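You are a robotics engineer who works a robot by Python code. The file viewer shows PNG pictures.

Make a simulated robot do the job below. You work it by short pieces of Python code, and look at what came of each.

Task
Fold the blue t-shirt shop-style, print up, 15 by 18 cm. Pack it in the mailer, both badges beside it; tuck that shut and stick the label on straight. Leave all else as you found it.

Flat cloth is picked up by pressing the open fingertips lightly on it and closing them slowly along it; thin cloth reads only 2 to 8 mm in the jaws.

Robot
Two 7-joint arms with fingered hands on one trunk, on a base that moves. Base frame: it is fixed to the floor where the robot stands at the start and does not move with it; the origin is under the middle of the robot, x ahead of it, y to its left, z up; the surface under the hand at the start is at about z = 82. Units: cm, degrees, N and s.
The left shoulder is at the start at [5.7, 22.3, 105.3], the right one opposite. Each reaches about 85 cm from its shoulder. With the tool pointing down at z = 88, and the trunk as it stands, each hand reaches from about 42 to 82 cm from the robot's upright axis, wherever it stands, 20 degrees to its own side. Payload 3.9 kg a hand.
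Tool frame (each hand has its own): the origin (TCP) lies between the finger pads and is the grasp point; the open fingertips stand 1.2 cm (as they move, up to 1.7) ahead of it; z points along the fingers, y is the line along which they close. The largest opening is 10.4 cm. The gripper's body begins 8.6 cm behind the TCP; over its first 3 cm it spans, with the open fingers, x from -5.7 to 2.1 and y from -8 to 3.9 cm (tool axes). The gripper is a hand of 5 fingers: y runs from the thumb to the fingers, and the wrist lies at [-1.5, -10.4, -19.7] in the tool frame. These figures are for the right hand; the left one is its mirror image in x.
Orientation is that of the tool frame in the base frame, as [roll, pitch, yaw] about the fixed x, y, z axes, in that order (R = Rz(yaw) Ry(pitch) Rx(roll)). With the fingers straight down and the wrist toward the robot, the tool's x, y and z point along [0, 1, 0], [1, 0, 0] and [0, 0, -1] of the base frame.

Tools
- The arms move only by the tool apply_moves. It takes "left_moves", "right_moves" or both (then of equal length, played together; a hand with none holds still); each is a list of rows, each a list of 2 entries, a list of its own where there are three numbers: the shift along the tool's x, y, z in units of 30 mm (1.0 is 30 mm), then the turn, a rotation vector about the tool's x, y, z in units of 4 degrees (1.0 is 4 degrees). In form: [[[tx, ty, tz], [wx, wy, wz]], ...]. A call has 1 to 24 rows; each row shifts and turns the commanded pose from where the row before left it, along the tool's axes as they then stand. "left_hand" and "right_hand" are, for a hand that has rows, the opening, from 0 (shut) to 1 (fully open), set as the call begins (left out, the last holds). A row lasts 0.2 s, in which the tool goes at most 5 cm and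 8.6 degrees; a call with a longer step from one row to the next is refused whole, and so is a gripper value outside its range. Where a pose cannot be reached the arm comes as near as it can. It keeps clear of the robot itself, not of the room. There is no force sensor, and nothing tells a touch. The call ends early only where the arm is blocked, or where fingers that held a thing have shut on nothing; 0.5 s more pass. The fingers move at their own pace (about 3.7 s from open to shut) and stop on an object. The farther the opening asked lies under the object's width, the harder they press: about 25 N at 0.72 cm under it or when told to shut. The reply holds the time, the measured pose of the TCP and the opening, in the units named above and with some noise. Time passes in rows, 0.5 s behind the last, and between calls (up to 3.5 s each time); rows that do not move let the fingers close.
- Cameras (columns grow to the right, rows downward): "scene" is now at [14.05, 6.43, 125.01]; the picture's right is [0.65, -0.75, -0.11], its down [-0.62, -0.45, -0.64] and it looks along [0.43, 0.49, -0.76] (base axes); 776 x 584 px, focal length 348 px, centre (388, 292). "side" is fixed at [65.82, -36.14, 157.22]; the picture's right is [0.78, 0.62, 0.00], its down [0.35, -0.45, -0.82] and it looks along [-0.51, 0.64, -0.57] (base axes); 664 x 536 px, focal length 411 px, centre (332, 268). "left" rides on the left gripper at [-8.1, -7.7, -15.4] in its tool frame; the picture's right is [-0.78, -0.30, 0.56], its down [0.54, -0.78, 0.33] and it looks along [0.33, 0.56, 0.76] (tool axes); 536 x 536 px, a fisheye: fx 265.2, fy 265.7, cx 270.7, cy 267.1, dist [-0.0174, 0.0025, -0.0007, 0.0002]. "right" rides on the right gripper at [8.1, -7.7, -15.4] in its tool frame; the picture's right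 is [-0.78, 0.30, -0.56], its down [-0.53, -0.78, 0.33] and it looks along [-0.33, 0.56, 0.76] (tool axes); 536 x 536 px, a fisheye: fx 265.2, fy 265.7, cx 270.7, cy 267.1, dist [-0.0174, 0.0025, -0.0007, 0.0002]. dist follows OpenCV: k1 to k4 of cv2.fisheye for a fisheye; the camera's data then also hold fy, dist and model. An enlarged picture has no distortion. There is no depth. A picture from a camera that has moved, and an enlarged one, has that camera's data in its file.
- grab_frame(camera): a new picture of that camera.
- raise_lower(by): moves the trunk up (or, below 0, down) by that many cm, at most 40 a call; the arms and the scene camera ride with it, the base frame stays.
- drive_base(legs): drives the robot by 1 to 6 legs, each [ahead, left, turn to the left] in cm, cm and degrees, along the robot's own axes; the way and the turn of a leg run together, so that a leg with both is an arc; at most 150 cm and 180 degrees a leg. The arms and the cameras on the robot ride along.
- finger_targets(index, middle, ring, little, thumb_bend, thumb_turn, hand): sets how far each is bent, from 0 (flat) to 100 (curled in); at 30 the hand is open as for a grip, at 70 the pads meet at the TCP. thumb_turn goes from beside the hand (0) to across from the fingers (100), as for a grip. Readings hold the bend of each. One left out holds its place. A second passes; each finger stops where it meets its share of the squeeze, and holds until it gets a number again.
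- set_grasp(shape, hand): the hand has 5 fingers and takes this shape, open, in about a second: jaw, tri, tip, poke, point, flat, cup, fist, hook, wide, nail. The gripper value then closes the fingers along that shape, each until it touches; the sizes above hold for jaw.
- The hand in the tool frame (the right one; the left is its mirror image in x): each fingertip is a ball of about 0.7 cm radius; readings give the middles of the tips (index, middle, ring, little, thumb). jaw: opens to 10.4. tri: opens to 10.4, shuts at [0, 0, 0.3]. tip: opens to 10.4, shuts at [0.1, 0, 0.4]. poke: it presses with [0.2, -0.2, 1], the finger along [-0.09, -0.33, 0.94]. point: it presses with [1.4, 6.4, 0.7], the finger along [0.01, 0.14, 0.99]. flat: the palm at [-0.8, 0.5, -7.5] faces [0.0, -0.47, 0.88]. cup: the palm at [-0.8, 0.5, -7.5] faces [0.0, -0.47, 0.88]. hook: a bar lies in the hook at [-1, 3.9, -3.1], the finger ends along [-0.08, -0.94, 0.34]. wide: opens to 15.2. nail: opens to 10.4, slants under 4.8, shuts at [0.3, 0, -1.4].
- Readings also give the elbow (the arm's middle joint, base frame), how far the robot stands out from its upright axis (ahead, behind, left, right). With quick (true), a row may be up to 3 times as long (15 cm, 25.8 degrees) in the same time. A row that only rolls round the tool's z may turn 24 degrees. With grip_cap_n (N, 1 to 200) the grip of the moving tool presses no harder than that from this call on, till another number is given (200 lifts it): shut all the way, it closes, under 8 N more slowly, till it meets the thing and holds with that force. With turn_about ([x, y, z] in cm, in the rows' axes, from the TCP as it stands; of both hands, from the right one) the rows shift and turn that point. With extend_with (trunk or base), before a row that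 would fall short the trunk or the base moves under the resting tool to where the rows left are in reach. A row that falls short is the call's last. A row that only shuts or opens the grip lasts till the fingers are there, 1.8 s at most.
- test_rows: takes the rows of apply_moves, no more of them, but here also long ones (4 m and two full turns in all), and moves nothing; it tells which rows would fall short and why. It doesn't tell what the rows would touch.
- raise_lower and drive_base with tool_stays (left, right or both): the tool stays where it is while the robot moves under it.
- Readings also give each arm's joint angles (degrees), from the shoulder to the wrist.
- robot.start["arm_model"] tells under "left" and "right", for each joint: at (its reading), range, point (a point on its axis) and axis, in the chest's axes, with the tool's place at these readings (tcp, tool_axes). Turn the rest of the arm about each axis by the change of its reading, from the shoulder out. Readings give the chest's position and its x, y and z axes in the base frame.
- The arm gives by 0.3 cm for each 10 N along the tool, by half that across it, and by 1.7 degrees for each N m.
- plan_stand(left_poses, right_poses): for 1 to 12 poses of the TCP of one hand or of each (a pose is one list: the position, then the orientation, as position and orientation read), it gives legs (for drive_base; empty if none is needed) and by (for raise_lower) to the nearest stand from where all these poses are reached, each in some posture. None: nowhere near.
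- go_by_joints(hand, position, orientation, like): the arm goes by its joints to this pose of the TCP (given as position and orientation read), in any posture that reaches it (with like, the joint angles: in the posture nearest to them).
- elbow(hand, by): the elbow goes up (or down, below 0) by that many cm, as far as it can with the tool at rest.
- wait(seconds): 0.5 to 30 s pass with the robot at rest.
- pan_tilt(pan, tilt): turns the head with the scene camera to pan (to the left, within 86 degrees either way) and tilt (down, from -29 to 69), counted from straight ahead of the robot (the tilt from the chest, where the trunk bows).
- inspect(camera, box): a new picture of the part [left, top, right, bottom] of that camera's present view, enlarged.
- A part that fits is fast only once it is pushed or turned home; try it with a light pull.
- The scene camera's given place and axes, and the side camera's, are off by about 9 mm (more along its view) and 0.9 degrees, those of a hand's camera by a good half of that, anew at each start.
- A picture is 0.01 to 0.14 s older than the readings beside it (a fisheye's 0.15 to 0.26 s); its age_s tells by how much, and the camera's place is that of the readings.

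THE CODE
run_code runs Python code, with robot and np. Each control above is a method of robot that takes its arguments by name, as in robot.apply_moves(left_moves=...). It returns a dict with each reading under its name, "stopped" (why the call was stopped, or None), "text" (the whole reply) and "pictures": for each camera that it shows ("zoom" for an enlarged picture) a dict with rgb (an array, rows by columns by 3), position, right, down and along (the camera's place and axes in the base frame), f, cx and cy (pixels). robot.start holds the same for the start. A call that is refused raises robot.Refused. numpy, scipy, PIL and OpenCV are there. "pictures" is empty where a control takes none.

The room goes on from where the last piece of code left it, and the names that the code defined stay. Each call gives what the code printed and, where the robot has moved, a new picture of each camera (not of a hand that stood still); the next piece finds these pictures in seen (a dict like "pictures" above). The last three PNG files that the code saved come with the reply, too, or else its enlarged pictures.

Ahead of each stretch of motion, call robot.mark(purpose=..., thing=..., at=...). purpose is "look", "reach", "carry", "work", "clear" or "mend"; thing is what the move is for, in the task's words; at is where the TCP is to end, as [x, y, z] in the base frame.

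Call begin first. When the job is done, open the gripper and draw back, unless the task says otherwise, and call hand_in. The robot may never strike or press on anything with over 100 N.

Request:
begin()

```text
The code runs in /workdir/runs/start0.
clock: 0.0
left_position: [33.44, 48.94, 96.51]
left_orientation: [-179.9, 0.0, 90.0]
left_opening: 10.38
left_shape: jaw
left_bend: [30.0, 30.0, 30.0, 30.0, 30.0, 97.0]
left_fingertips: [[-0.63, 5.81, 0.3], [1.05, 5.92, 0.45], [2.83, 6.02, 0.01], [4.27, 5.75, -1.92], [-0.02, -5.92, 0.14]]
left_joint angles: [-19.7, 67.8, 70.5, 120.9, 83.8, -97.0, 9.7]
left_elbow: [1.1, 53.3, 95.7]
right_position: [43.3, 5.43, 104.15]
right_orientation: [-179.9, 0.0, 90.0]
right_opening: 10.38
right_shape: jaw
right_bend: [30.0, 30.0, 30.0, 30.0, 30.0, 97.0]
right_fingertips: [[0.61, 5.8, 0.29], [-1.09, 5.87, 0.39], [-2.82, 5.94, 0.01], [-4.3, 5.67, -1.86], [-0.01, -5.96, 0.17]]
right_joint angles: [128.2, 10.8, -84.0, 104.1, 83.3, -96.2, 92.6]
right_elbow: [34.1, -26.5, 121.1]
trunk travel left (down, up): [-17.7, 21.4]
robot x, y, heading: [0.07, 0.07, -0.4]
stands out: [51.0, 42.0, 60.0, 32.0]
chest position: [1.82, 0.24, 105.88]
chest axes: [[0.9864, -0.0004, -0.1643], [0.0001, 1.0, -0.0023], [0.1643, 0.0022, 0.9864]]
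head pan, tilt: [41.6, 42.6]
at 0 s; pictures: scene, right, left, side
```

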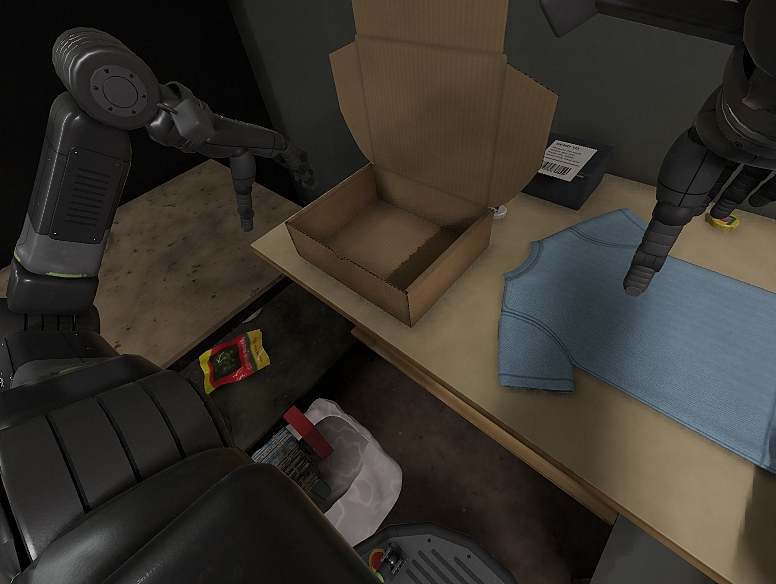

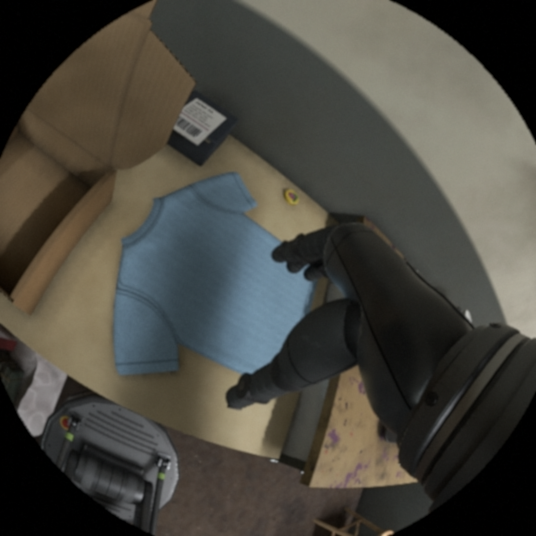

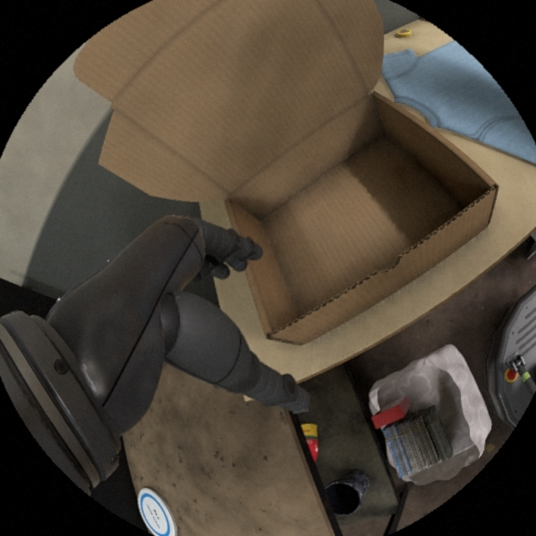

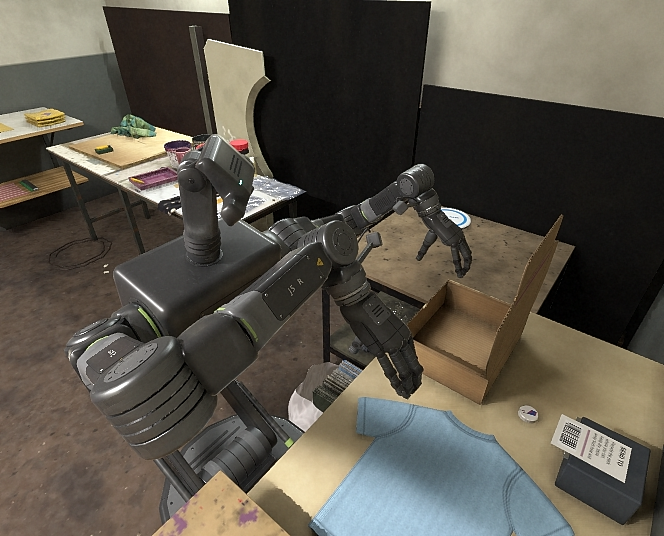

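```python
import numpy as np, cv2, json
from PIL import Image
print(robot.start.keys())
print(robot.start['arm_model'])
for k,p in robot.start['pictures'].items():
    print(k, {kk:(vv if kk!='rgb' else vv.shape) for kk,vv in p.items()})
def save(p,name,scale=1):
    im=Image.fromarray(p['rgb'] if isinstance(p,dict) else p)
    if scale!=1: im=im.resize((int(im.width*scale),int(im.height*scale)),Image.LANCZOS)
    im.save(name)
r=robot.inspect(camera='side',box=[300,336,664,536])
print(r['text']); 
z1=r['pictures']['zoom']; print({kk:(vv if kk!='rgb' else vv.shape) for kk,vv in z1.items()})
r=robot.inspect(camera='side',box=[380,200,600,420])
z2=r['pictures']['zoom']
r=robot.inspect(camera='side',box=[500,380,664,536])
z3=r['pictures']['zoom']
```

```text
dict_keys(['stopped', 'text', 'clock', 'left_position', 'left_orientation', 'left_opening', 'left_shape', 'left_bend', 'left_fingertips', 'left_joint angles', 'left_elbow', 'right_position', 'right_orientation', 'right_opening', 'right_shape', 'right_bend', 'right_fingertips', 'right_joint angles', 'right_elbow', 'trunk travel left (down, up)', 'robot x, y, heading', 'stands out', 'chest position', 'chest axes', 'head pan, tilt', 'pictures', 'arm_model'])
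{'left': {'at': [-19.67, 67.77, 70.54, 120.86, 83.8, -96.97, 9.69], 'range': [[-66.0, 170.0], [-23.0, 147.0], [-147.0, 147.0], [2.0, 144.0], [-164.0, 164.0], [-115.0, 115.0], [-172.0, 172.0]], 'point': [[3.92, 15.11, 0.09], [3.91, 22.06, 0.1], [2.66, 31.17, -3.38], [0.95, 53.12, -10.08], [7.03, 53.43, -2.3], [19.09, 49.93, 13.99], [23.07, 49.95, 10.2]], 'axis': [[0.0004, -1.0, -0.0023], [0.9419, 0.0011, -0.336], [0.1275, -0.9264, 0.3543], [0.7845, -0.1244, -0.6076], [-0.5864, 0.1701, -0.792], [-0.116, -0.9853, -0.1258], [-0.7246, -0.0026, 0.6892]], 'slides': [False, False, False, False, False, False, False], 'tcp': [32.62, 48.5, -3.76], 'tool_axes': [[0.0, 1.0, 0.0038], [0.9865, -0.0006, 0.1639], [0.1639, 0.0038, -0.9865]]}, 'right': {'at': [128.2, 10.79, -83.99, 104.1, 83.31, -96.18, 92.61], 'range': [[-66.0, 170.0], [-23.0, 147.0], [-147.0, 147.0], [2.0, 144.0], [-164.0, 164.0], [-115.0, 115.0], [-172.0, 172.0]], 'point': [[3.93, -15.59, 0.02], [3.93, -22.55, 0.0], [11.51, -24.4, 5.97], [29.37, -26.76, 20.31], [29.85, -17.04, 22.02], [27.6, 3.38, 22.96], [31.58, 3.39, 19.17]], 'axis': [[0.0004, -1.0, -0.0023], [0.6189, 0.002, -0.7854], [0.7716, -0.1883, 0.6076], [-0.6309, -0.1049, 0.7687], [-0.1094, 0.993, 0.0457], [0.6893, 0.0426, 0.7232], [0.7238, 0.003, -0.6901]], 'slides': [False, False, False, False, False, False, False], 'tcp': [41.11, 4.95, 5.21], 'tool_axes': [[-0.0001, 1.0, 0.0042], [0.9867, -0.0006, 0.1627], [0.1627, 0.0042, -0.9867]]}}
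scene {'position': array([ 14.05,   6.43, 125.01]), 'right': array([ 0.6547, -0.7483, -0.1073]), 'down': array([-0.62  , -0.4503, -0.6425]), 'along': array([ 0.4325,  0.4872, -0.7587]), 'f': 348.0, 'cx': 388.0, 'cy': 292.0, 'age_s': 0.131, 'rgb': (584, 776, 3)}
right {'position': array([ 35.64,  13.55, 119.62]), 'right': array([ 0.2974, -0.7765,  0.5555]), 'down': array([-0.7779, -0.5345, -0.3306]), 'along': array([ 0.5536, -0.3337, -0.7629]), 'f': 265.2, 'cx': 270.7, 'cy': 267.1, 'fy': 265.7, 'dist': array([-0.0174,  0.0025, -0.0007,  0.0002]), 'model': 'fisheye', 'age_s': 0.228, 'rgb': (536, 536, 3)}
left {'position': array([ 25.8 ,  40.87, 111.96]), 'right': array([-0.2971, -0.7761, -0.5562]), 'down': array([-0.7773,  0.5349, -0.331 ]), 'along': array([ 0.5544,  0.334 , -0.7622]), 'f': 265.2, 'cx': 270.7, 'cy': 267.1, 'fy': 265.7, 'dist': array([-0.0174,  0.0025, -0.0007,  0.0002]), 'model': 'fisheye', 'age_s': 0.183, 'rgb': (536, 536, 3)}
side {'position': array([ 65.82, -36.14, 157.22]), 'right': array([0.7838, 0.6211, 0.    ]), 'down': array([ 0.3542, -0.447 , -0.8214]), 'along': array([-0.5102,  0.6438, -0.5703]), 'f': 410.7, 'cx': 332.0, 'cy': 268.0, 'age_s': 0.134, 'rgb': (536, 664, 3)}
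1.82 times; it has an f, cx and cy of its own
{'position': array([ 65.82, -36.14, 157.22]), 'right': array([0.7838, 0.6211, 0.    ]), 'down': array([ 0.3542, -0.447 , -0.8214]), 'along': array([-0.5102,  0.6438, -0.5703]), 'f': 749.2, 'cx': 58.4, 'cy': 47.1, 'age_s': 0.134, 'rgb': (536, 664, 3)}
at 0 s; pictures: 002_zoom.png, 003_zoom.png, 004_zoom.png
```

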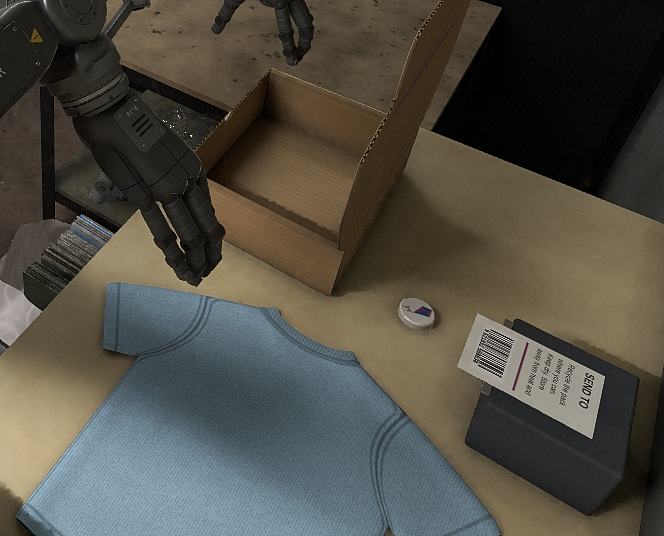

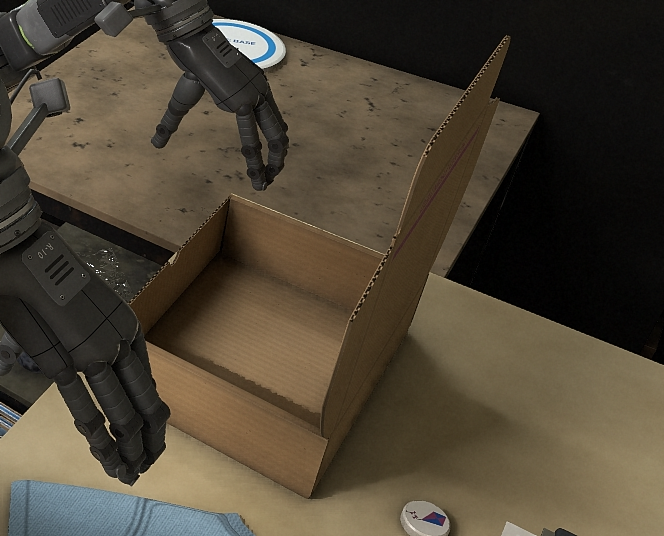

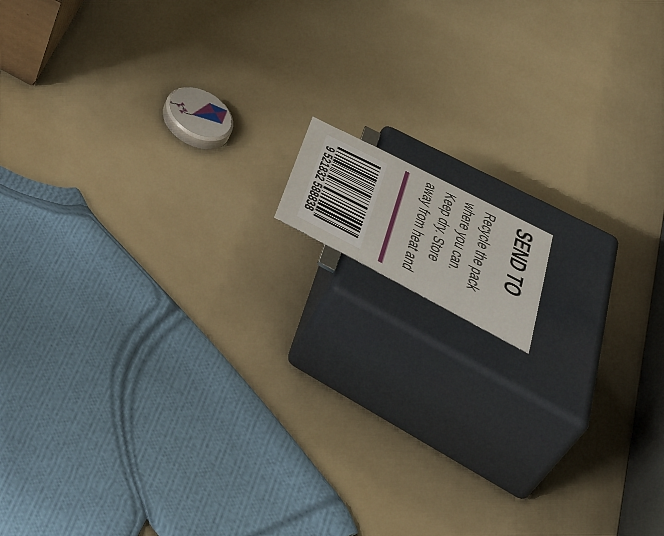

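```python
r=robot.inspect(camera='scene',box=[250,0,600,340]); z4=r['pictures']['zoom']
r=robot.inspect(camera='scene',box=[470,120,776,480]); z5=r['pictures']['zoom']
r=robot.inspect(camera='right',box=[90,80,360,420]); z6=r['pictures']['zoom']
```

```text
at 0 s; pictures: 005_zoom.png, 006_zoom.png, 007_zoom.png
```

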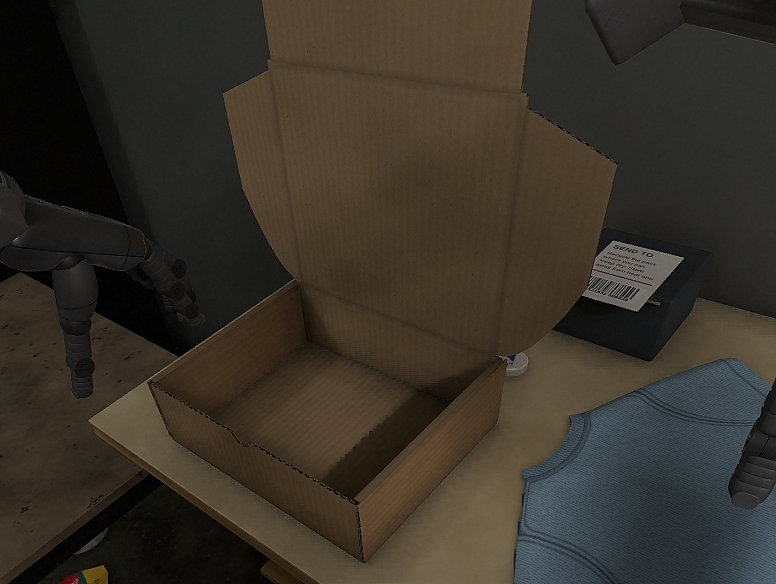

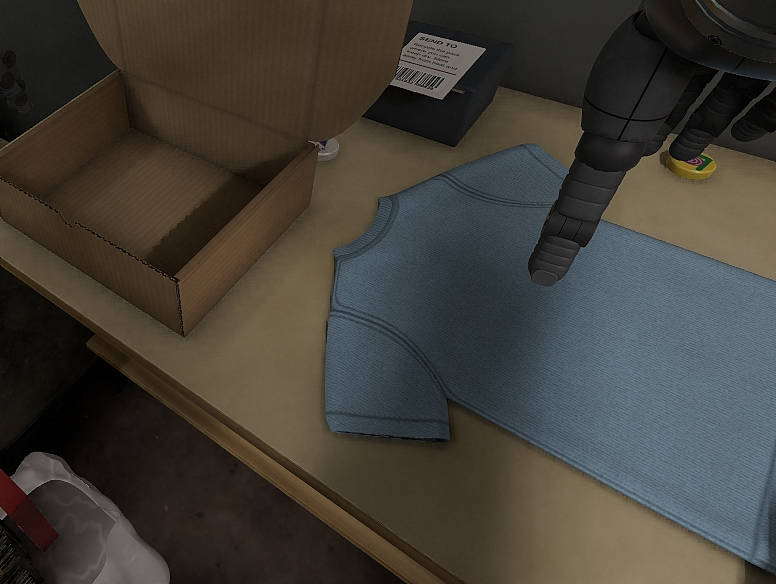

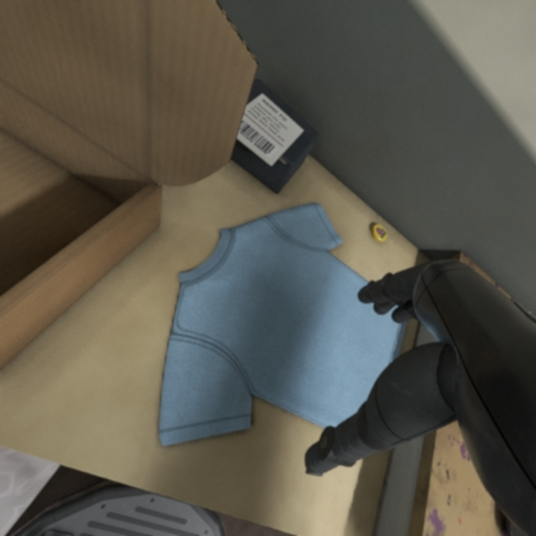

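```python
from scipy.spatial.transform import Rotation as Rot
S0=robot.start['pictures']
def camR(p): return np.array([p['right'],p['down'],p['along']],float)
def ray(p,uv):
    u,v=uv
    if p.get('model')=='fisheye':
        x=(u-p['cx'])/p['f']; y=(v-p['cy'])/p['fy']; td=np.hypot(x,y); k=p['dist']; t=td
        for _ in range(10):
            t=td/(1+k[0]*t**2+k[1]*t**4+k[2]*t**6+k[3]*t**8)
        d=np.array([x/td*np.sin(t),y/td*np.sin(t),np.cos(t)]) if td>1e-9 else np.array([0,0,1.])
    else:
        d=np.array([(u-p['cx'])/p['f'],(v-p['cy'])/p.get('fy',p['f']),1.])
    d=camR(p).T@d
    return np.array(p['position'],float),d/np.linalg.norm(d)
def onz(p,uv,z):
    o,d=ray(p,uv); return o+d*(z-o[2])/d[2]
def proj(p,P):
    P=np.asarray(P,float); Q=(P-p['position'])@camR(p).T
    if p.get('model')=='fisheye':
        r=np.hypot(Q[...,0],Q[...,1]); t=np.arctan2(r,Q[...,2]); k=p['dist']
        td=t*(1+k[0]*t**2+k[1]*t**4+k[2]*t**6+k[3]*t**8); s=td/np.maximum(r,1e-9)
        return np.stack([p['cx']+p['f']*Q[...,0]*s,p['cy']+p['fy']*Q[...,1]*s],-1)
    zz=np.where(Q[...,2]>1e-6,Q[...,2],1e-6)
    return np.stack([p['cx']+p['f']*Q[...,0]/zz,p['cy']+p.get('fy',p['f'])*Q[...,1]/zz],-1)
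def tri(obs):
    A=np.zeros((3,3));b=np.zeros(3)
    for p,uv in obs:
        o,d=ray(p,uv); M=np.eye(3)-np.outer(d,d); A+=M; b+=M@o
    X=np.linalg.solve(A,b)
    res=[np.linalg.norm(np.cross(X-ray(p,uv)[0],ray(p,uv)[1])) for p,uv in obs]
    return X.round(2),np.round(res,2)
def ortho(p,z,xr=(20,85),yr=(-35,55),s=10,grid=5,gain=1.0):
    xs=np.arange(xr[1],xr[0],-1/s); ys=np.arange(yr[1],yr[0],-1/s)
    X,Y=np.meshgrid(xs,ys,indexing='ij')
    uv=proj(p,np.stack([X,Y,np.full_like(X,z)],-1)).astype(np.float32)
    im=cv2.remap(p['rgb'],uv[...,0],uv[...,1],cv2.INTER_CUBIC)
    im=np.clip(im.astype(float)*gain,0,255).astype(np.uint8)
    if grid:
        ov=im.copy()
        for x in range(int(np.ceil(xr[0]/grid)*grid),int(xr[1])+1,grid):
            r=int(round((xr[1]-x)*s)); cv2.line(ov,(0,r),(im.shape[1],r),(255,255,255),1); cv2.putText(im,str(x),(2,r-2),0,0.45,(255,255,0),1);cv2.putText(ov,str(x),(2,r-2),0,0.45,(255,255,0),1)
        for y in range(int(np.ceil(yr[0]/grid)*grid),int(yr[1])+1,grid):
            c=int(round((yr[1]-y)*s)); cv2.line(ov,(c,0),(c,im.shape[0]),(255,255,255),1); cv2.putText(im,str(y),(c+2,12),0,0.45,(255,255,0),1);cv2.putText(ov,str(y),(c+2,12),0,0.45,(255,255,0),1)
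        im=cv2.addWeighted(im,0.75,ov,0.25,0)
    return im
print('sleeve near outer',tri([(z5,(330,432)),(z1,(107,283)),(z6,(161,446))]))
print('sleeve near inner',tri([(z5,(450,440)),(z1,(103,348)),(z6,(252,428))]))
print('collar near',tri([(z5,(334,250)),(z1,(279,308)),(z6,(179,273))]))
print('collar far',tri([(z5,(379,197)),(z1,(354,352)),(z6,(220,230))]))
print('far sleeve',tri([(z5,(528,144)),(z1,(500,533)),(z6,(320,203))]))
print('box back right bottom',tri([(z4,(498,423)),(z2,(311,497)),(z6,(159,228))]))
print('box back right top',tri([(z4,(505,361)),(z2,(329,438)),(z6,(161,186))]))
print('box front left top',tri([(z4,(148,382)),(z2,(231,195)),(S0['left'],(269,338))]))
print('box front right top',tri([(z4,(359,503)),(S0['left'],(497,186))]))
print('box back left top',tri([(z4,(296,280)),(S0['left'],(226,198))]))
print('box front right bot',tri([(z4,(364,562)),(S0['left'],(488,226))]))
print('label near-left',tri([(z3,(313,117)),(z6,(237,139))]))
print('label near-right',tri([(z3,(274,218)),(z6,(272,166)),(z5,(442,99))]))
print('label far-right',tri([(z3,(529,352)),(z6,(304,130)),(z5,(486,48))]))
print('label far-left',tri([(z3,(553,235)),(z6,(262,93)),(z5,(417,33))]))
save(ortho(S0['scene'],82,gain=1.4),'a.png');save(ortho(S0['side'],82,gain=1.2),'b.png');save(ortho(S0['right'],82),'c.png')
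```

```text
sleeve near outer (array([34.66, 11.99, 83.38]), array([0.32, 0.31, 0.17]))
sleeve near inner (array([39.3 ,  4.74, 83.5 ]), array([0.12, 0.27, 0.21]))
collar near (array([51.93, 21.45, 82.8 ]), array([0.47, 0.69, 0.45]))
collar far (array([60.81, 21.31, 82.89]), array([0.44, 0.62, 0.66]))
far sleeve (array([77.89, 12.1 , 82.74]), array([0.1 , 0.35, 0.28]))
box back right bottom (array([55.92, 26.53, 83.  ]), array([0.5 , 0.83, 0.69]))
box back right top (array([55.96, 26.66, 90.56]), array([0.42, 0.75, 0.49]))
box front left top (array([34.88, 53.19, 90.61]), array([0.6 , 0.67, 0.4 ]))
box front right top (array([34.95, 26.45, 90.29]), array([0.3, 0.3]))
box back left top (array([56.94, 53.29, 89.98]), array([0.01, 0.01]))
box front right bot (array([34.85, 26.48, 82.53]), array([0.3, 0.3]))
label near-left (array([69.52, 26.45, 90.65]), array([1.28, 1.28]))
label near-right (array([69.84, 20.47, 89.91]), array([0.51, 0.48, 0.32]))
label far-right (array([81.28, 20.59, 90.04]), array([0.5 , 0.45, 0.36]))
label far-left (array([81.33, 28.32, 89.89]), array([0.5 , 0.4 , 0.36]))
at 0 s; pictures: a.png, b.png, c.png
```

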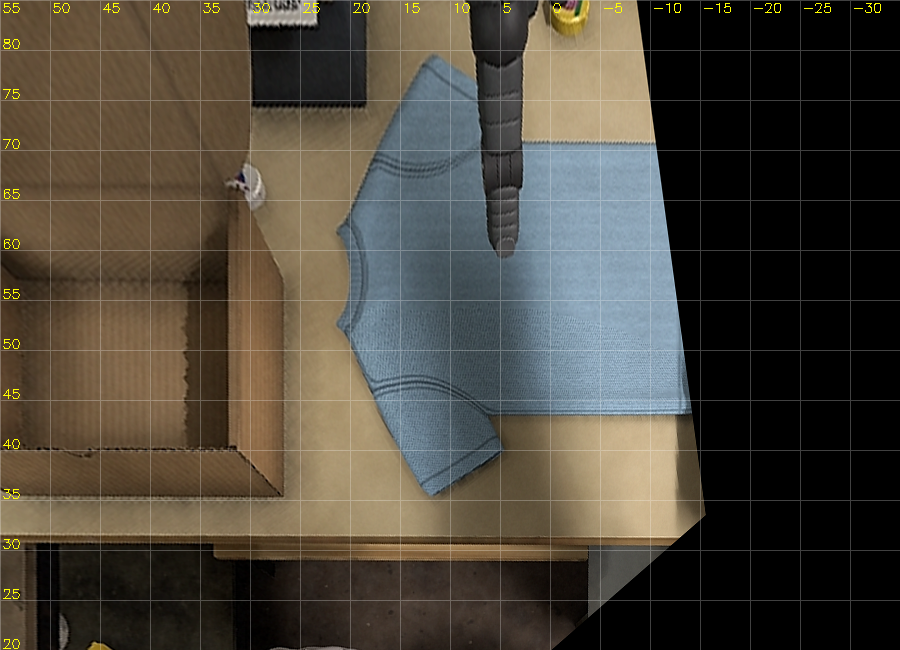

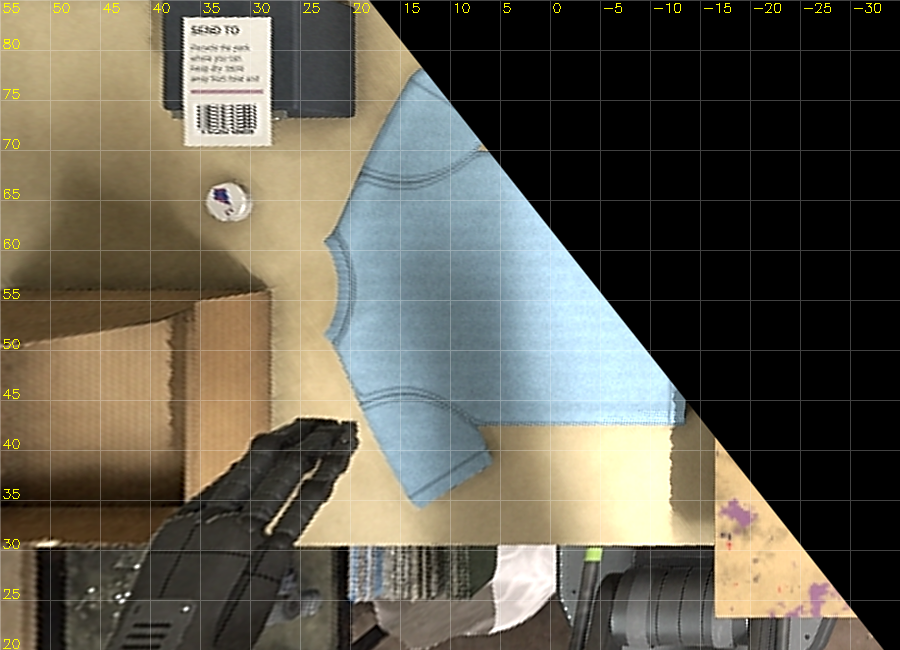

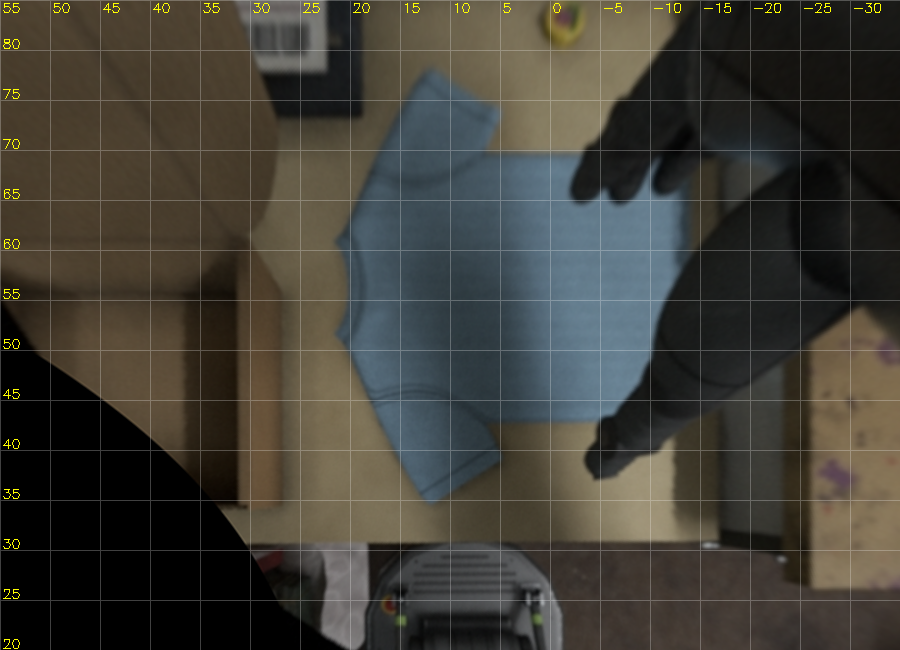

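```python
r=robot.inspect(camera='left',box=[200,80,520,400]); z7=r['pictures']['zoom']
r=robot.inspect(camera='left',box=[50,0,400,260]); z8=r['pictures']['zoom']
r=robot.inspect(camera='side',box=[470,200,600,340]); z9=r['pictures']['zoom']
```

```text
at 0 s; pictures: 008_zoom.png, 009_zoom.png, 010_zoom.png
```

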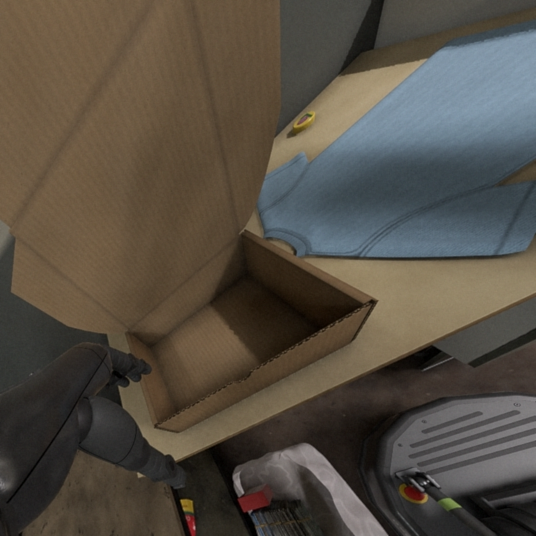

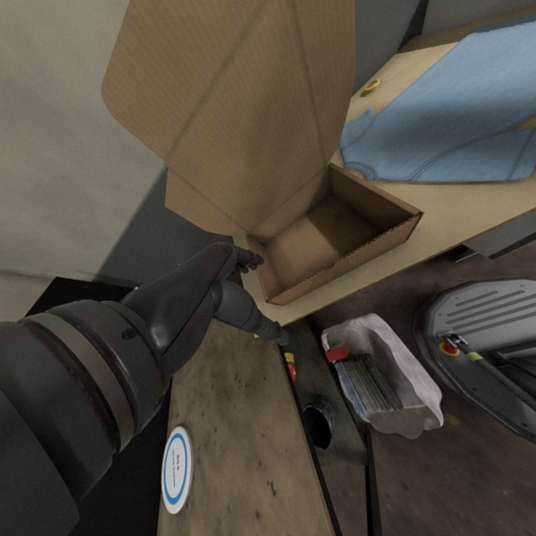

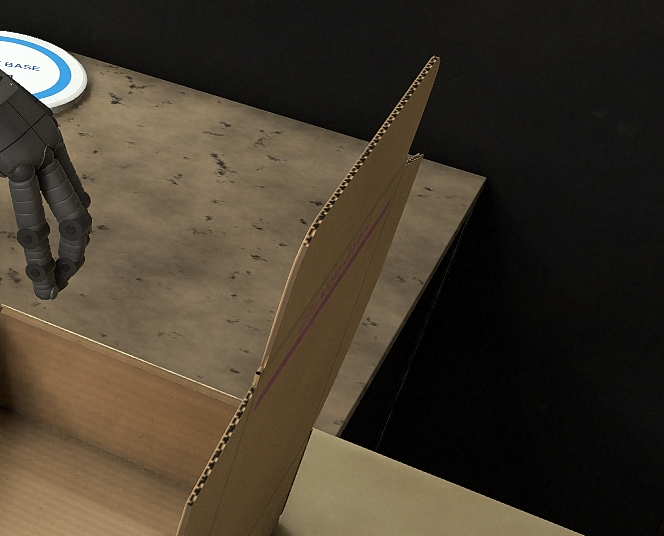

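```python
print('Lwing outer',tri([(z4,(223,93)),(z9,(422,156)),(z8,(166,206))]))
print('Rwing outer',tri([(z4,(616,161)),(z9,(188,505)),(z6,(257,66))]))
print('Rwing inner',tri([(z4,(527,108)),(z9,(252,385))]))
print('lid TR',tri([(z4,(528,95)),(z9,(259,372))]))
print('lid TL',tri([(z4,(268,61)),(z8,(165,162))]))
print('flap TL',tri([(z9,(437,57)),(z8,(104,98))]))
print('white badge',onz(z3,(199,113),83.2), tri([(z3,(199,113)),(z5,(322,146))]))
print('yellow', tri([(z6,(379,232)),(z5,(691,162)),(z7,(303,120))]))
AM=robot.start['arm_model']
def fk(hand,q,chest_p,chest_ax):
    m=AM[hand]; pts=np.array(m['point'],float); ax=np.array(m['axis'],float)
    tcp=np.array(m['tcp'],float); T=np.array(m['tool_axes'],float).T
    for i in range(7):
        Rr=Rot.from_rotvec(ax[i]/np.linalg.norm(ax[i])*np.radians(q[i]-m['at'][i])).as_matrix()
        c=pts[i].copy()
        pts[i+1:]=(pts[i+1:]-c)@Rr.T+c; ax[i+1:]=ax[i+1:]@Rr.T
        tcp=Rr@(tcp-c)+c; T=Rr@T
    C=np.array(chest_ax,float).T; cp=np.array(chest_p,float)
    return C@tcp+cp, C@T, pts@C.T+cp, ax@C.T
st=robot.start
for h in ('left','right'):
    a=fk(h,st[h+'_joint angles'],st['chest position'],st['chest axes']); print(a[0].round(2),a[1].round(3),a[2].round(1))
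save(ortho(S0['right'],82.3,xr=(20,100),yr=(-45,45)),'a.png')
save(ortho(S0['left'],82.3,xr=(10,100),yr=(-25,85),s=8),'b.png')
save(ortho(S0['side'],82.3,xr=(-30,100),yr=(-45,105),s=6,grid=10),'c.png')
```

```text
Lwing outer (array([ 56.38,  59.09, 108.27]), array([0.46, 0.54, 0.08]))
Rwing outer (array([ 55.95,  21.03, 108.05]), array([0.23, 0.59, 0.56]))
Rwing inner (array([ 56.06,  27.68, 110.71]), array([0.5, 0.5]))
lid TR (array([ 56.16,  27.79, 111.43]), array([0.52, 0.52]))
lid TL (array([ 55.89,  51.51, 111.28]), array([0.2, 0.2]))
flap TL (array([ 56.3 ,  50.53, 118.6 ]), array([0.3, 0.3]))
white badge [64.96560446 31.29208883 83.2       ] (array([64.88, 30.17, 83.75]), array([0.47, 0.47]))
yellow (array([81.67, -1.3 , 83.4 ]), array([0.41, 0.36, 0.07]))
[33.37 48.69 96.67] [[ 0.002  1.    -0.002]
 [ 1.    -0.001  0.002]
 [ 0.002 -0.002 -1.   ]] [[  5.7  15.3 105.3]
 [  5.7  22.3 105.3]
 [  3.9  31.4 102. ]
 [  1.1  53.3  95.7]
 [  8.4  53.7 102.3]
 [ 23.   50.2 116.4]
 [ 26.3  50.2 112. ]]
[ 43.24   5.17 104.25] [[ 0.001  1.    -0.001]
 [ 1.    -0.001  0.002]
 [ 0.001 -0.001 -1.   ]] [[  5.7 -15.4 105.3]
 [  5.7 -22.3 105.3]
 [ 14.2 -24.2 109.9]
 [ 34.1 -26.5 121.1]
 [ 34.9 -16.8 122.7]
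 [ 32.8   3.7 124. ]
 [ 36.1   3.7 119.6]]
at 0 s; pictures: a.png, b.png, c.png
```

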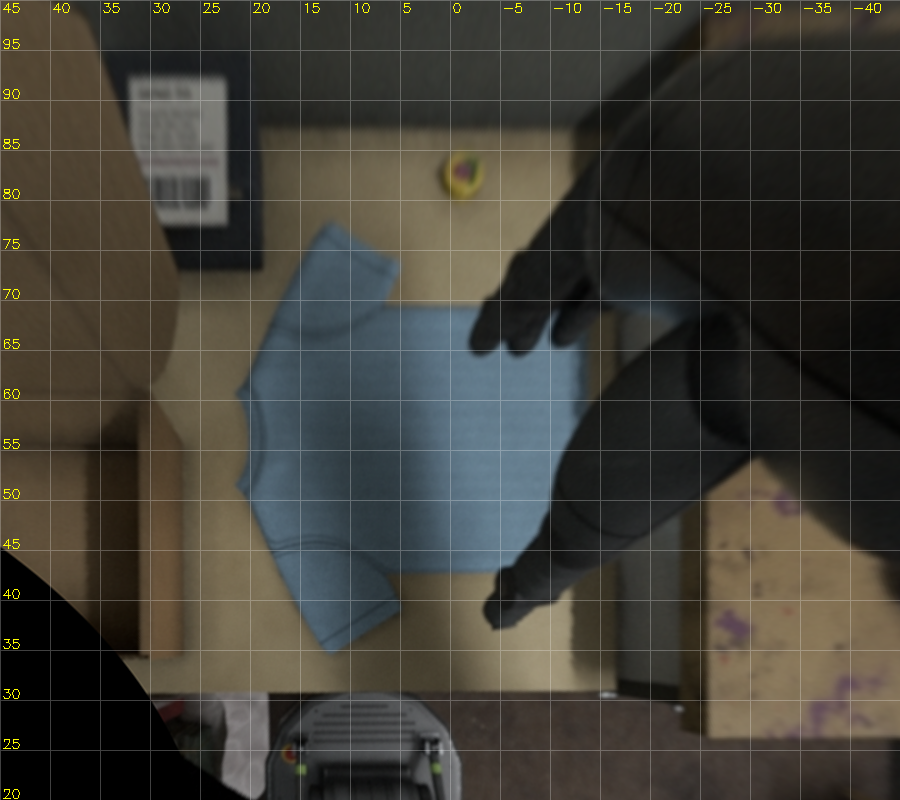

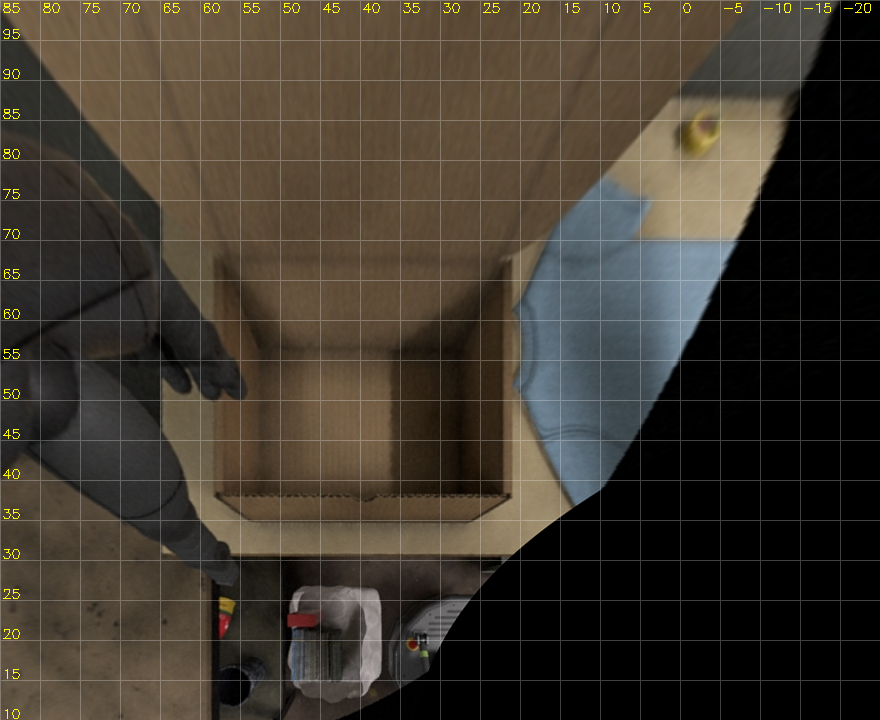

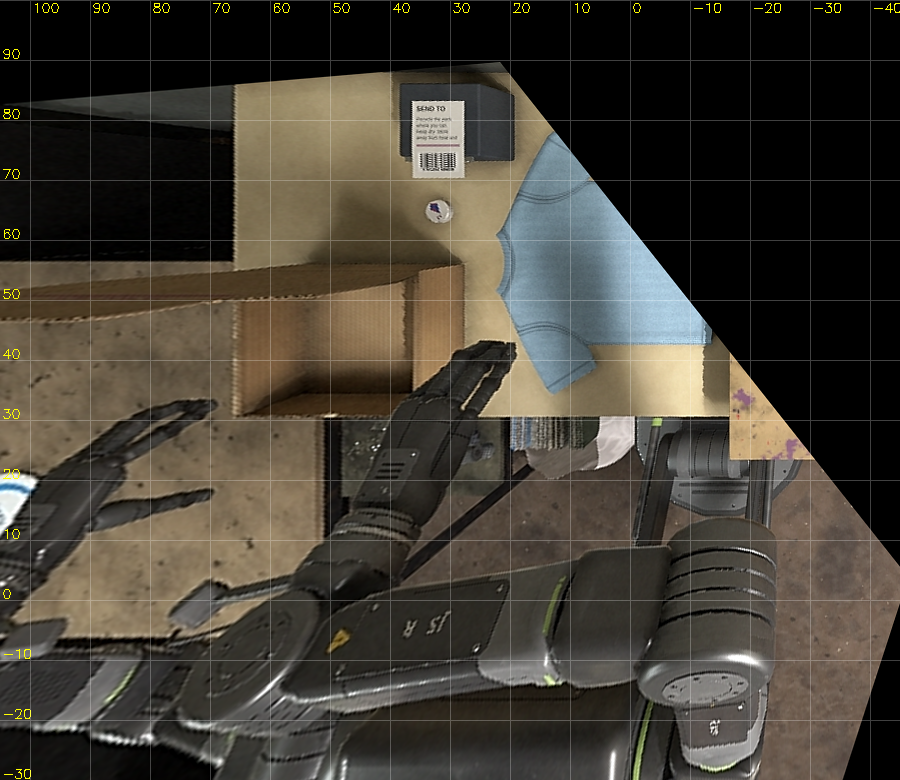

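```python
a=np.hstack([ortho(S0['left'],20,xr=(-50,70),yr=(-50,90),s=4,grid=10,gain=1.5),ortho(S0['right'],20,xr=(-50,70),yr=(-50,90),s=4,grid=10,gain=1.5)])
b=np.hstack([ortho(S0['scene'],20,xr=(-50,70),yr=(-50,90),s=4,grid=10,gain=2),ortho(S0['side'],20,xr=(-50,70),yr=(-50,90),s=4,grid=10,gain=1.5)])
save(np.vstack([a,b]),'a.png')
r=robot.inspect(camera='scene',box=[480,300,610,400]); save(r['pictures']['zoom'],'b.png')
r=robot.inspect(camera='side',box=[250,380,420,536]); save(r['pictures']['zoom'],'c.png'); z10=r['pictures']['zoom']
```

```text
at 0 s; pictures: a.png, b.png, c.png
```

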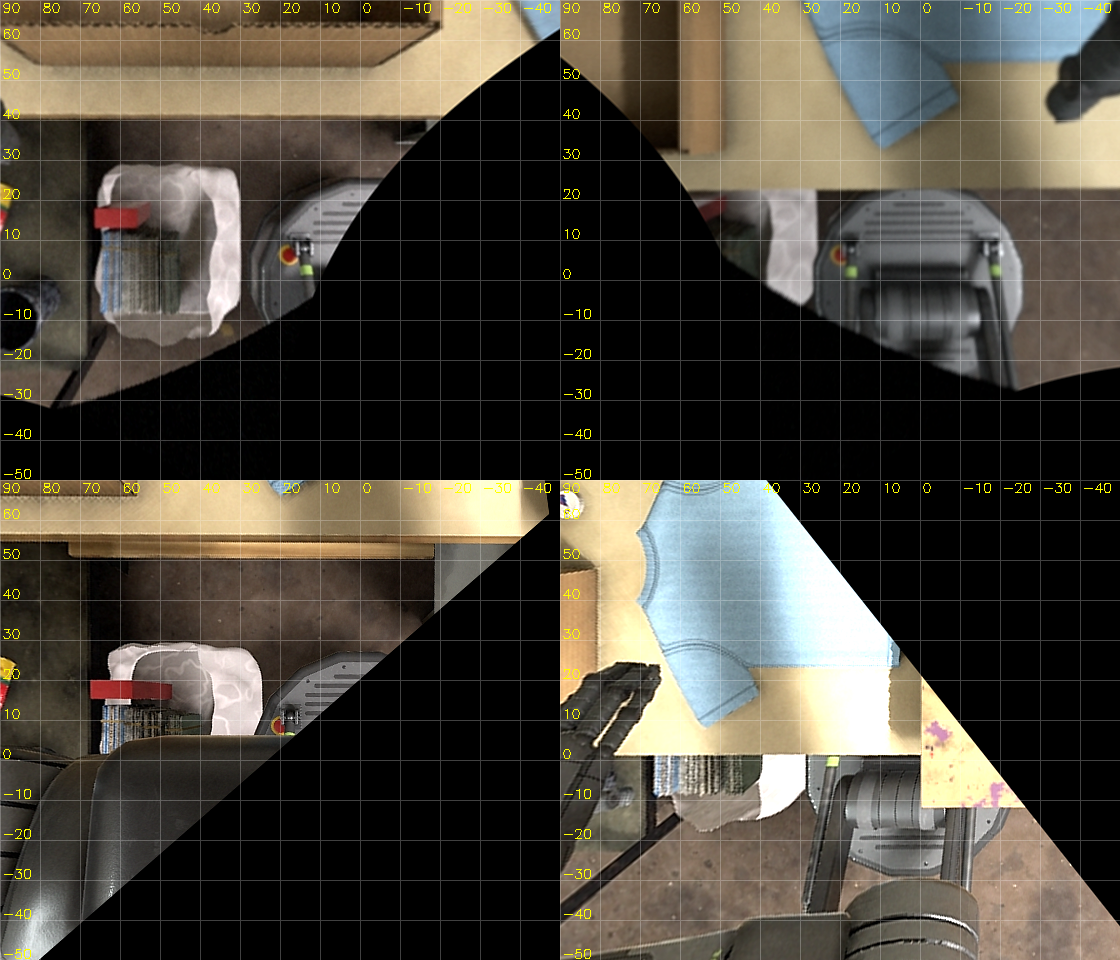

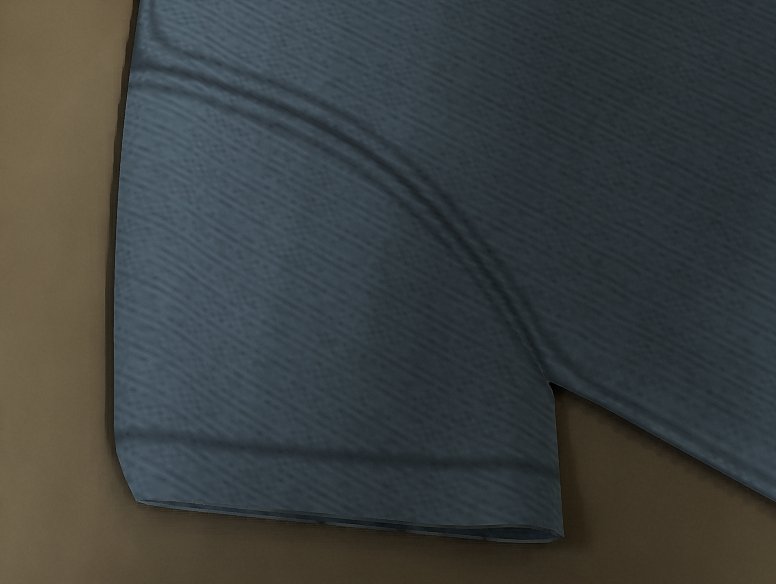

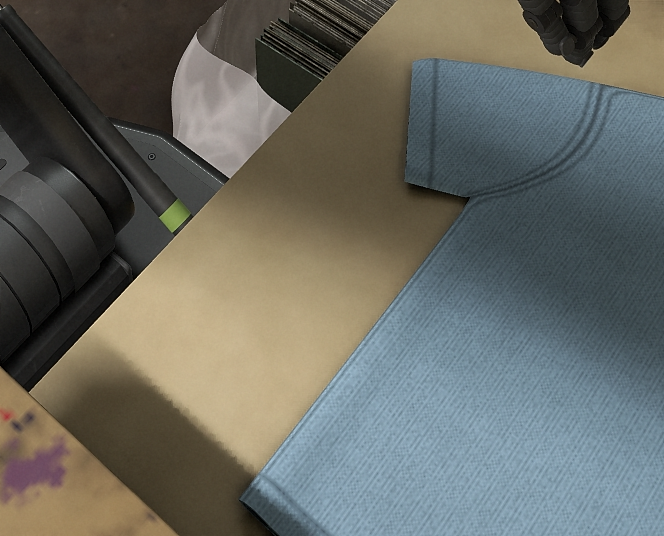

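```python
robot.mark(purpose='look',thing='blue t-shirt',at=[43.3,5.4,104.2])
r=robot.pan_tilt(pan=5,tilt=38)
print(r['text'])
last=r
H1=r['pictures']
print(H1.keys())
```

```text
clock: 1.4
left_position: [33.43, 48.98, 96.47]
left_orientation: [-179.9, 0.1, 90.0]
left_opening: 10.38
left_shape: jaw
left_bend: [30.0, 30.0, 30.0, 30.0, 30.0, 97.0]
left_fingertips: [[-0.63, 5.81, 0.3], [1.05, 5.92, 0.45], [2.83, 6.02, 0.01], [4.27, 5.75, -1.92], [-0.02, -5.92, 0.14]]
left_joint angles: [-19.7, 67.7, 70.5, 120.8, 83.8, -97.0, 9.6]
left_elbow: [1.1, 53.3, 95.6]
right_position: [43.29, 5.47, 104.16]
right_orientation: [-179.8, 0.1, 90.0]
right_opening: 10.38
right_shape: jaw
right_bend: [30.0, 30.0, 30.0, 30.0, 30.0, 97.0]
right_fingertips: [[0.61, 5.8, 0.29], [-1.09, 5.87, 0.39], [-2.82, 5.94, 0.01], [-4.3, 5.67, -1.86], [-0.01, -5.96, 0.17]]
right_joint angles: [128.2, 10.7, -84.0, 104.0, 83.3, -96.2, 92.6]
right_elbow: [34.1, -26.4, 121.2]
trunk travel left (down, up): [-17.7, 21.4]
robot x, y, heading: [0.07, 0.07, -0.4]
stands out: [51.0, 42.0, 60.0, 32.0]
chest position: [1.82, 0.24, 105.88]
chest axes: [[0.9864, -0.0004, -0.1643], [0.0001, 1.0, -0.0023], [0.1643, 0.0022, 0.9864]]
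head pan, tilt: [5.2, 37.9]
dict_keys([])
at 1 s; pictures: scene, side
```

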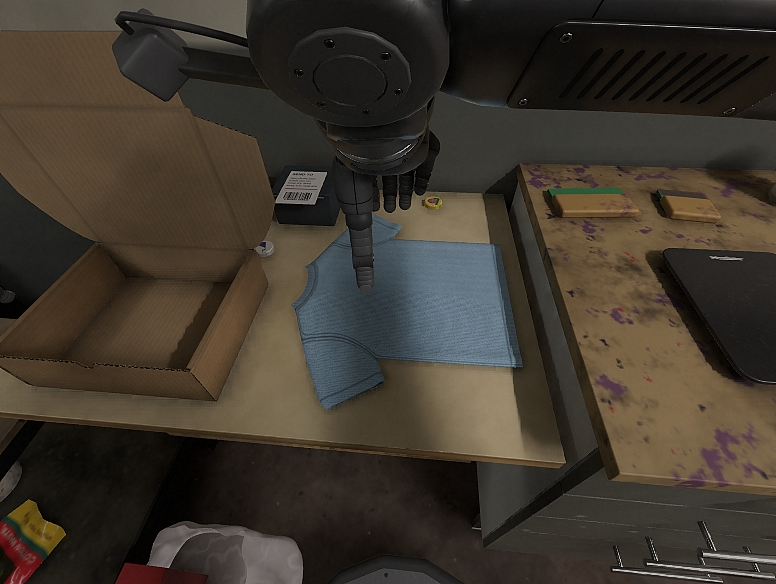

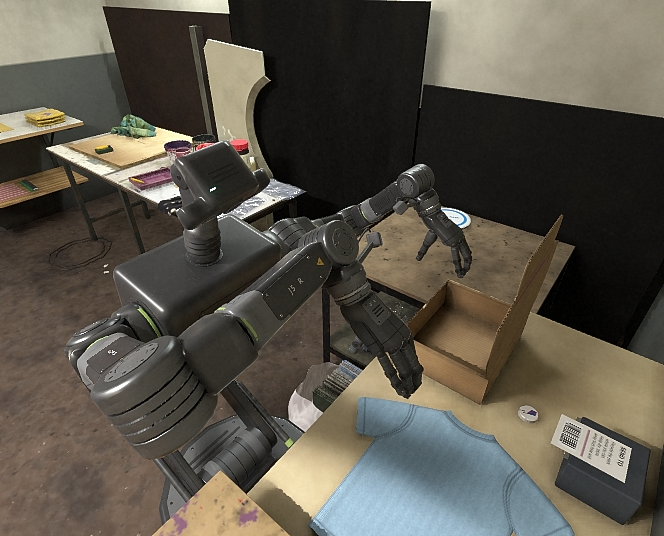

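```python
H1=dict(seen)
print({k:v for k,v in H1['scene'].items() if k!='rgb'})
def zoom(cam,box,name=None,gain=1.0):
    p=robot.inspect(camera=cam,box=box)['pictures']['zoom']
    if name: save(np.clip(p['rgb'].astype(float)*gain,0,255).astype(np.uint8),name)
    return p
y1=zoom('scene',[250,160,570,420],'a.png',1.3)
y2=zoom('scene',[0,200,300,430],'b.png',1.5)
y3=zoom('scene',[320,160,460,300],'c.png',1.8)
```

```text
{'position': array([ 16.82,   1.15, 125.34]), 'right': array([ 0.0886, -0.996 , -0.0125]), 'down': array([-0.7333, -0.0567, -0.6775]), 'along': array([ 0.6741,  0.0692, -0.7354]), 'f': 348.0, 'cx': 388.0, 'cy': 292.0, 'age_s': 0.121}
at 1 s; pictures: a.png, b.png, c.png
```

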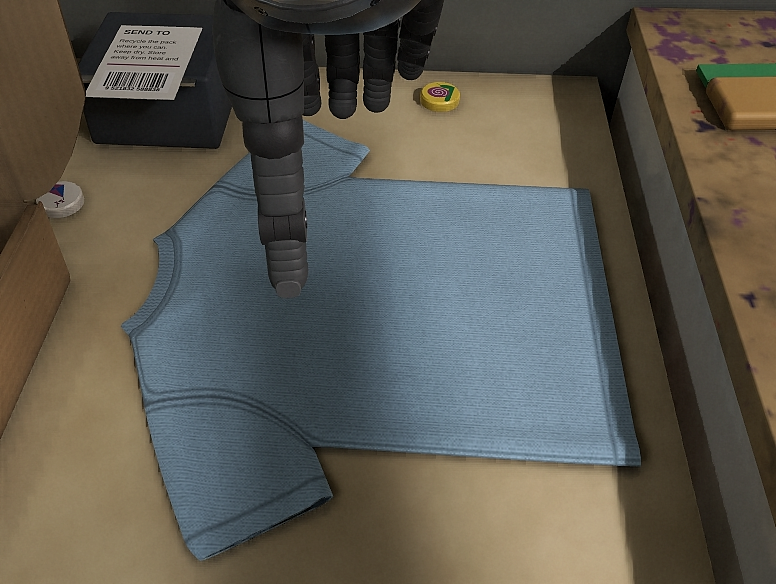

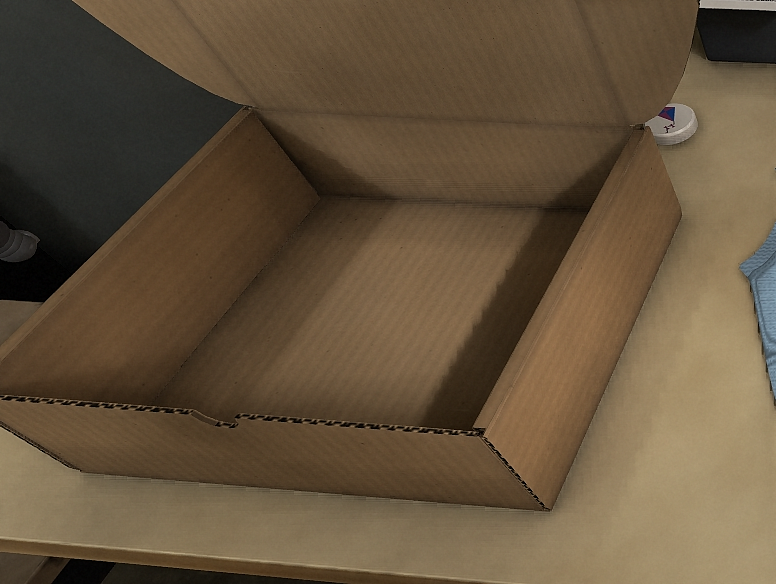

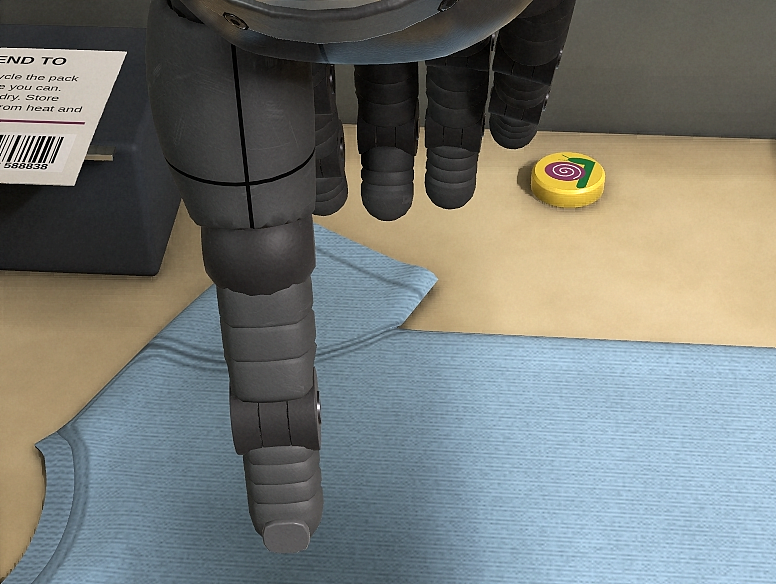

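```python
def Rm(o): return Rot.from_euler('xyz',o,degrees=True).as_matrix()
def tips(r,h):
    return np.array(r[h+'_position'])+np.array(r[h+'_fingertips'])@Rm(r[h+'_orientation']).T
def draw_tips(p,T,gain=1.5):
    im=np.clip(p['rgb'].astype(float)*gain,0,255).astype(np.uint8).copy()
    for t in T:
        uv=proj(p,t); d=np.dot(t-p['position'],p['along'])
        if d>0 and abs(uv).max()<3000: cv2.circle(im,(int(round(uv[0])),int(round(uv[1]))),int(p['f']*0.7/d),(255,0,0),1)
    return im
TR=tips(last,'right');TL=tips(last,'left')
w1=zoom('side',[370,340,450,410]); w2=zoom('side',[405,225,485,290])
w3=zoom('right',[200,220,350,420]); w4=zoom('left',[200,220,350,430])
save(draw_tips(y3,TR,1.8),'a.png')
save(np.hstack([draw_tips(w1,TR,2),draw_tips(w2,TL,2)]),'b.png')
save(np.hstack([draw_tips(w3,TR,1.6),draw_tips(w4,TL,1.6)]),'c.png')
for p,T in ((y3,TR),(w1,TR),(w2,TL),(w3,TR),(w4,TL)): print(proj(p,T).round(0).tolist())
```

```text
[[311.0, 191.0], [377.0, 196.0], [443.0, 184.0], [504.0, 127.0], [272.0, 510.0]]
[[358.0, 354.0], [320.0, 411.0], [282.0, 455.0], [242.0, 436.0], [-111.0, 108.0]]
[[443.0, 453.0], [468.0, 432.0], [498.0, 396.0], [521.0, 320.0], [109.0, 305.0]]
[[285.0, 80.0], [320.0, 105.0], [361.0, 125.0], [426.0, 137.0], [181.0, 441.0]]
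[[229.0, 74.0], [198.0, 97.0], [157.0, 116.0], [96.0, 125.0], [328.0, 411.0]]
at 1 s; pictures: a.png, b.png, c.png
```

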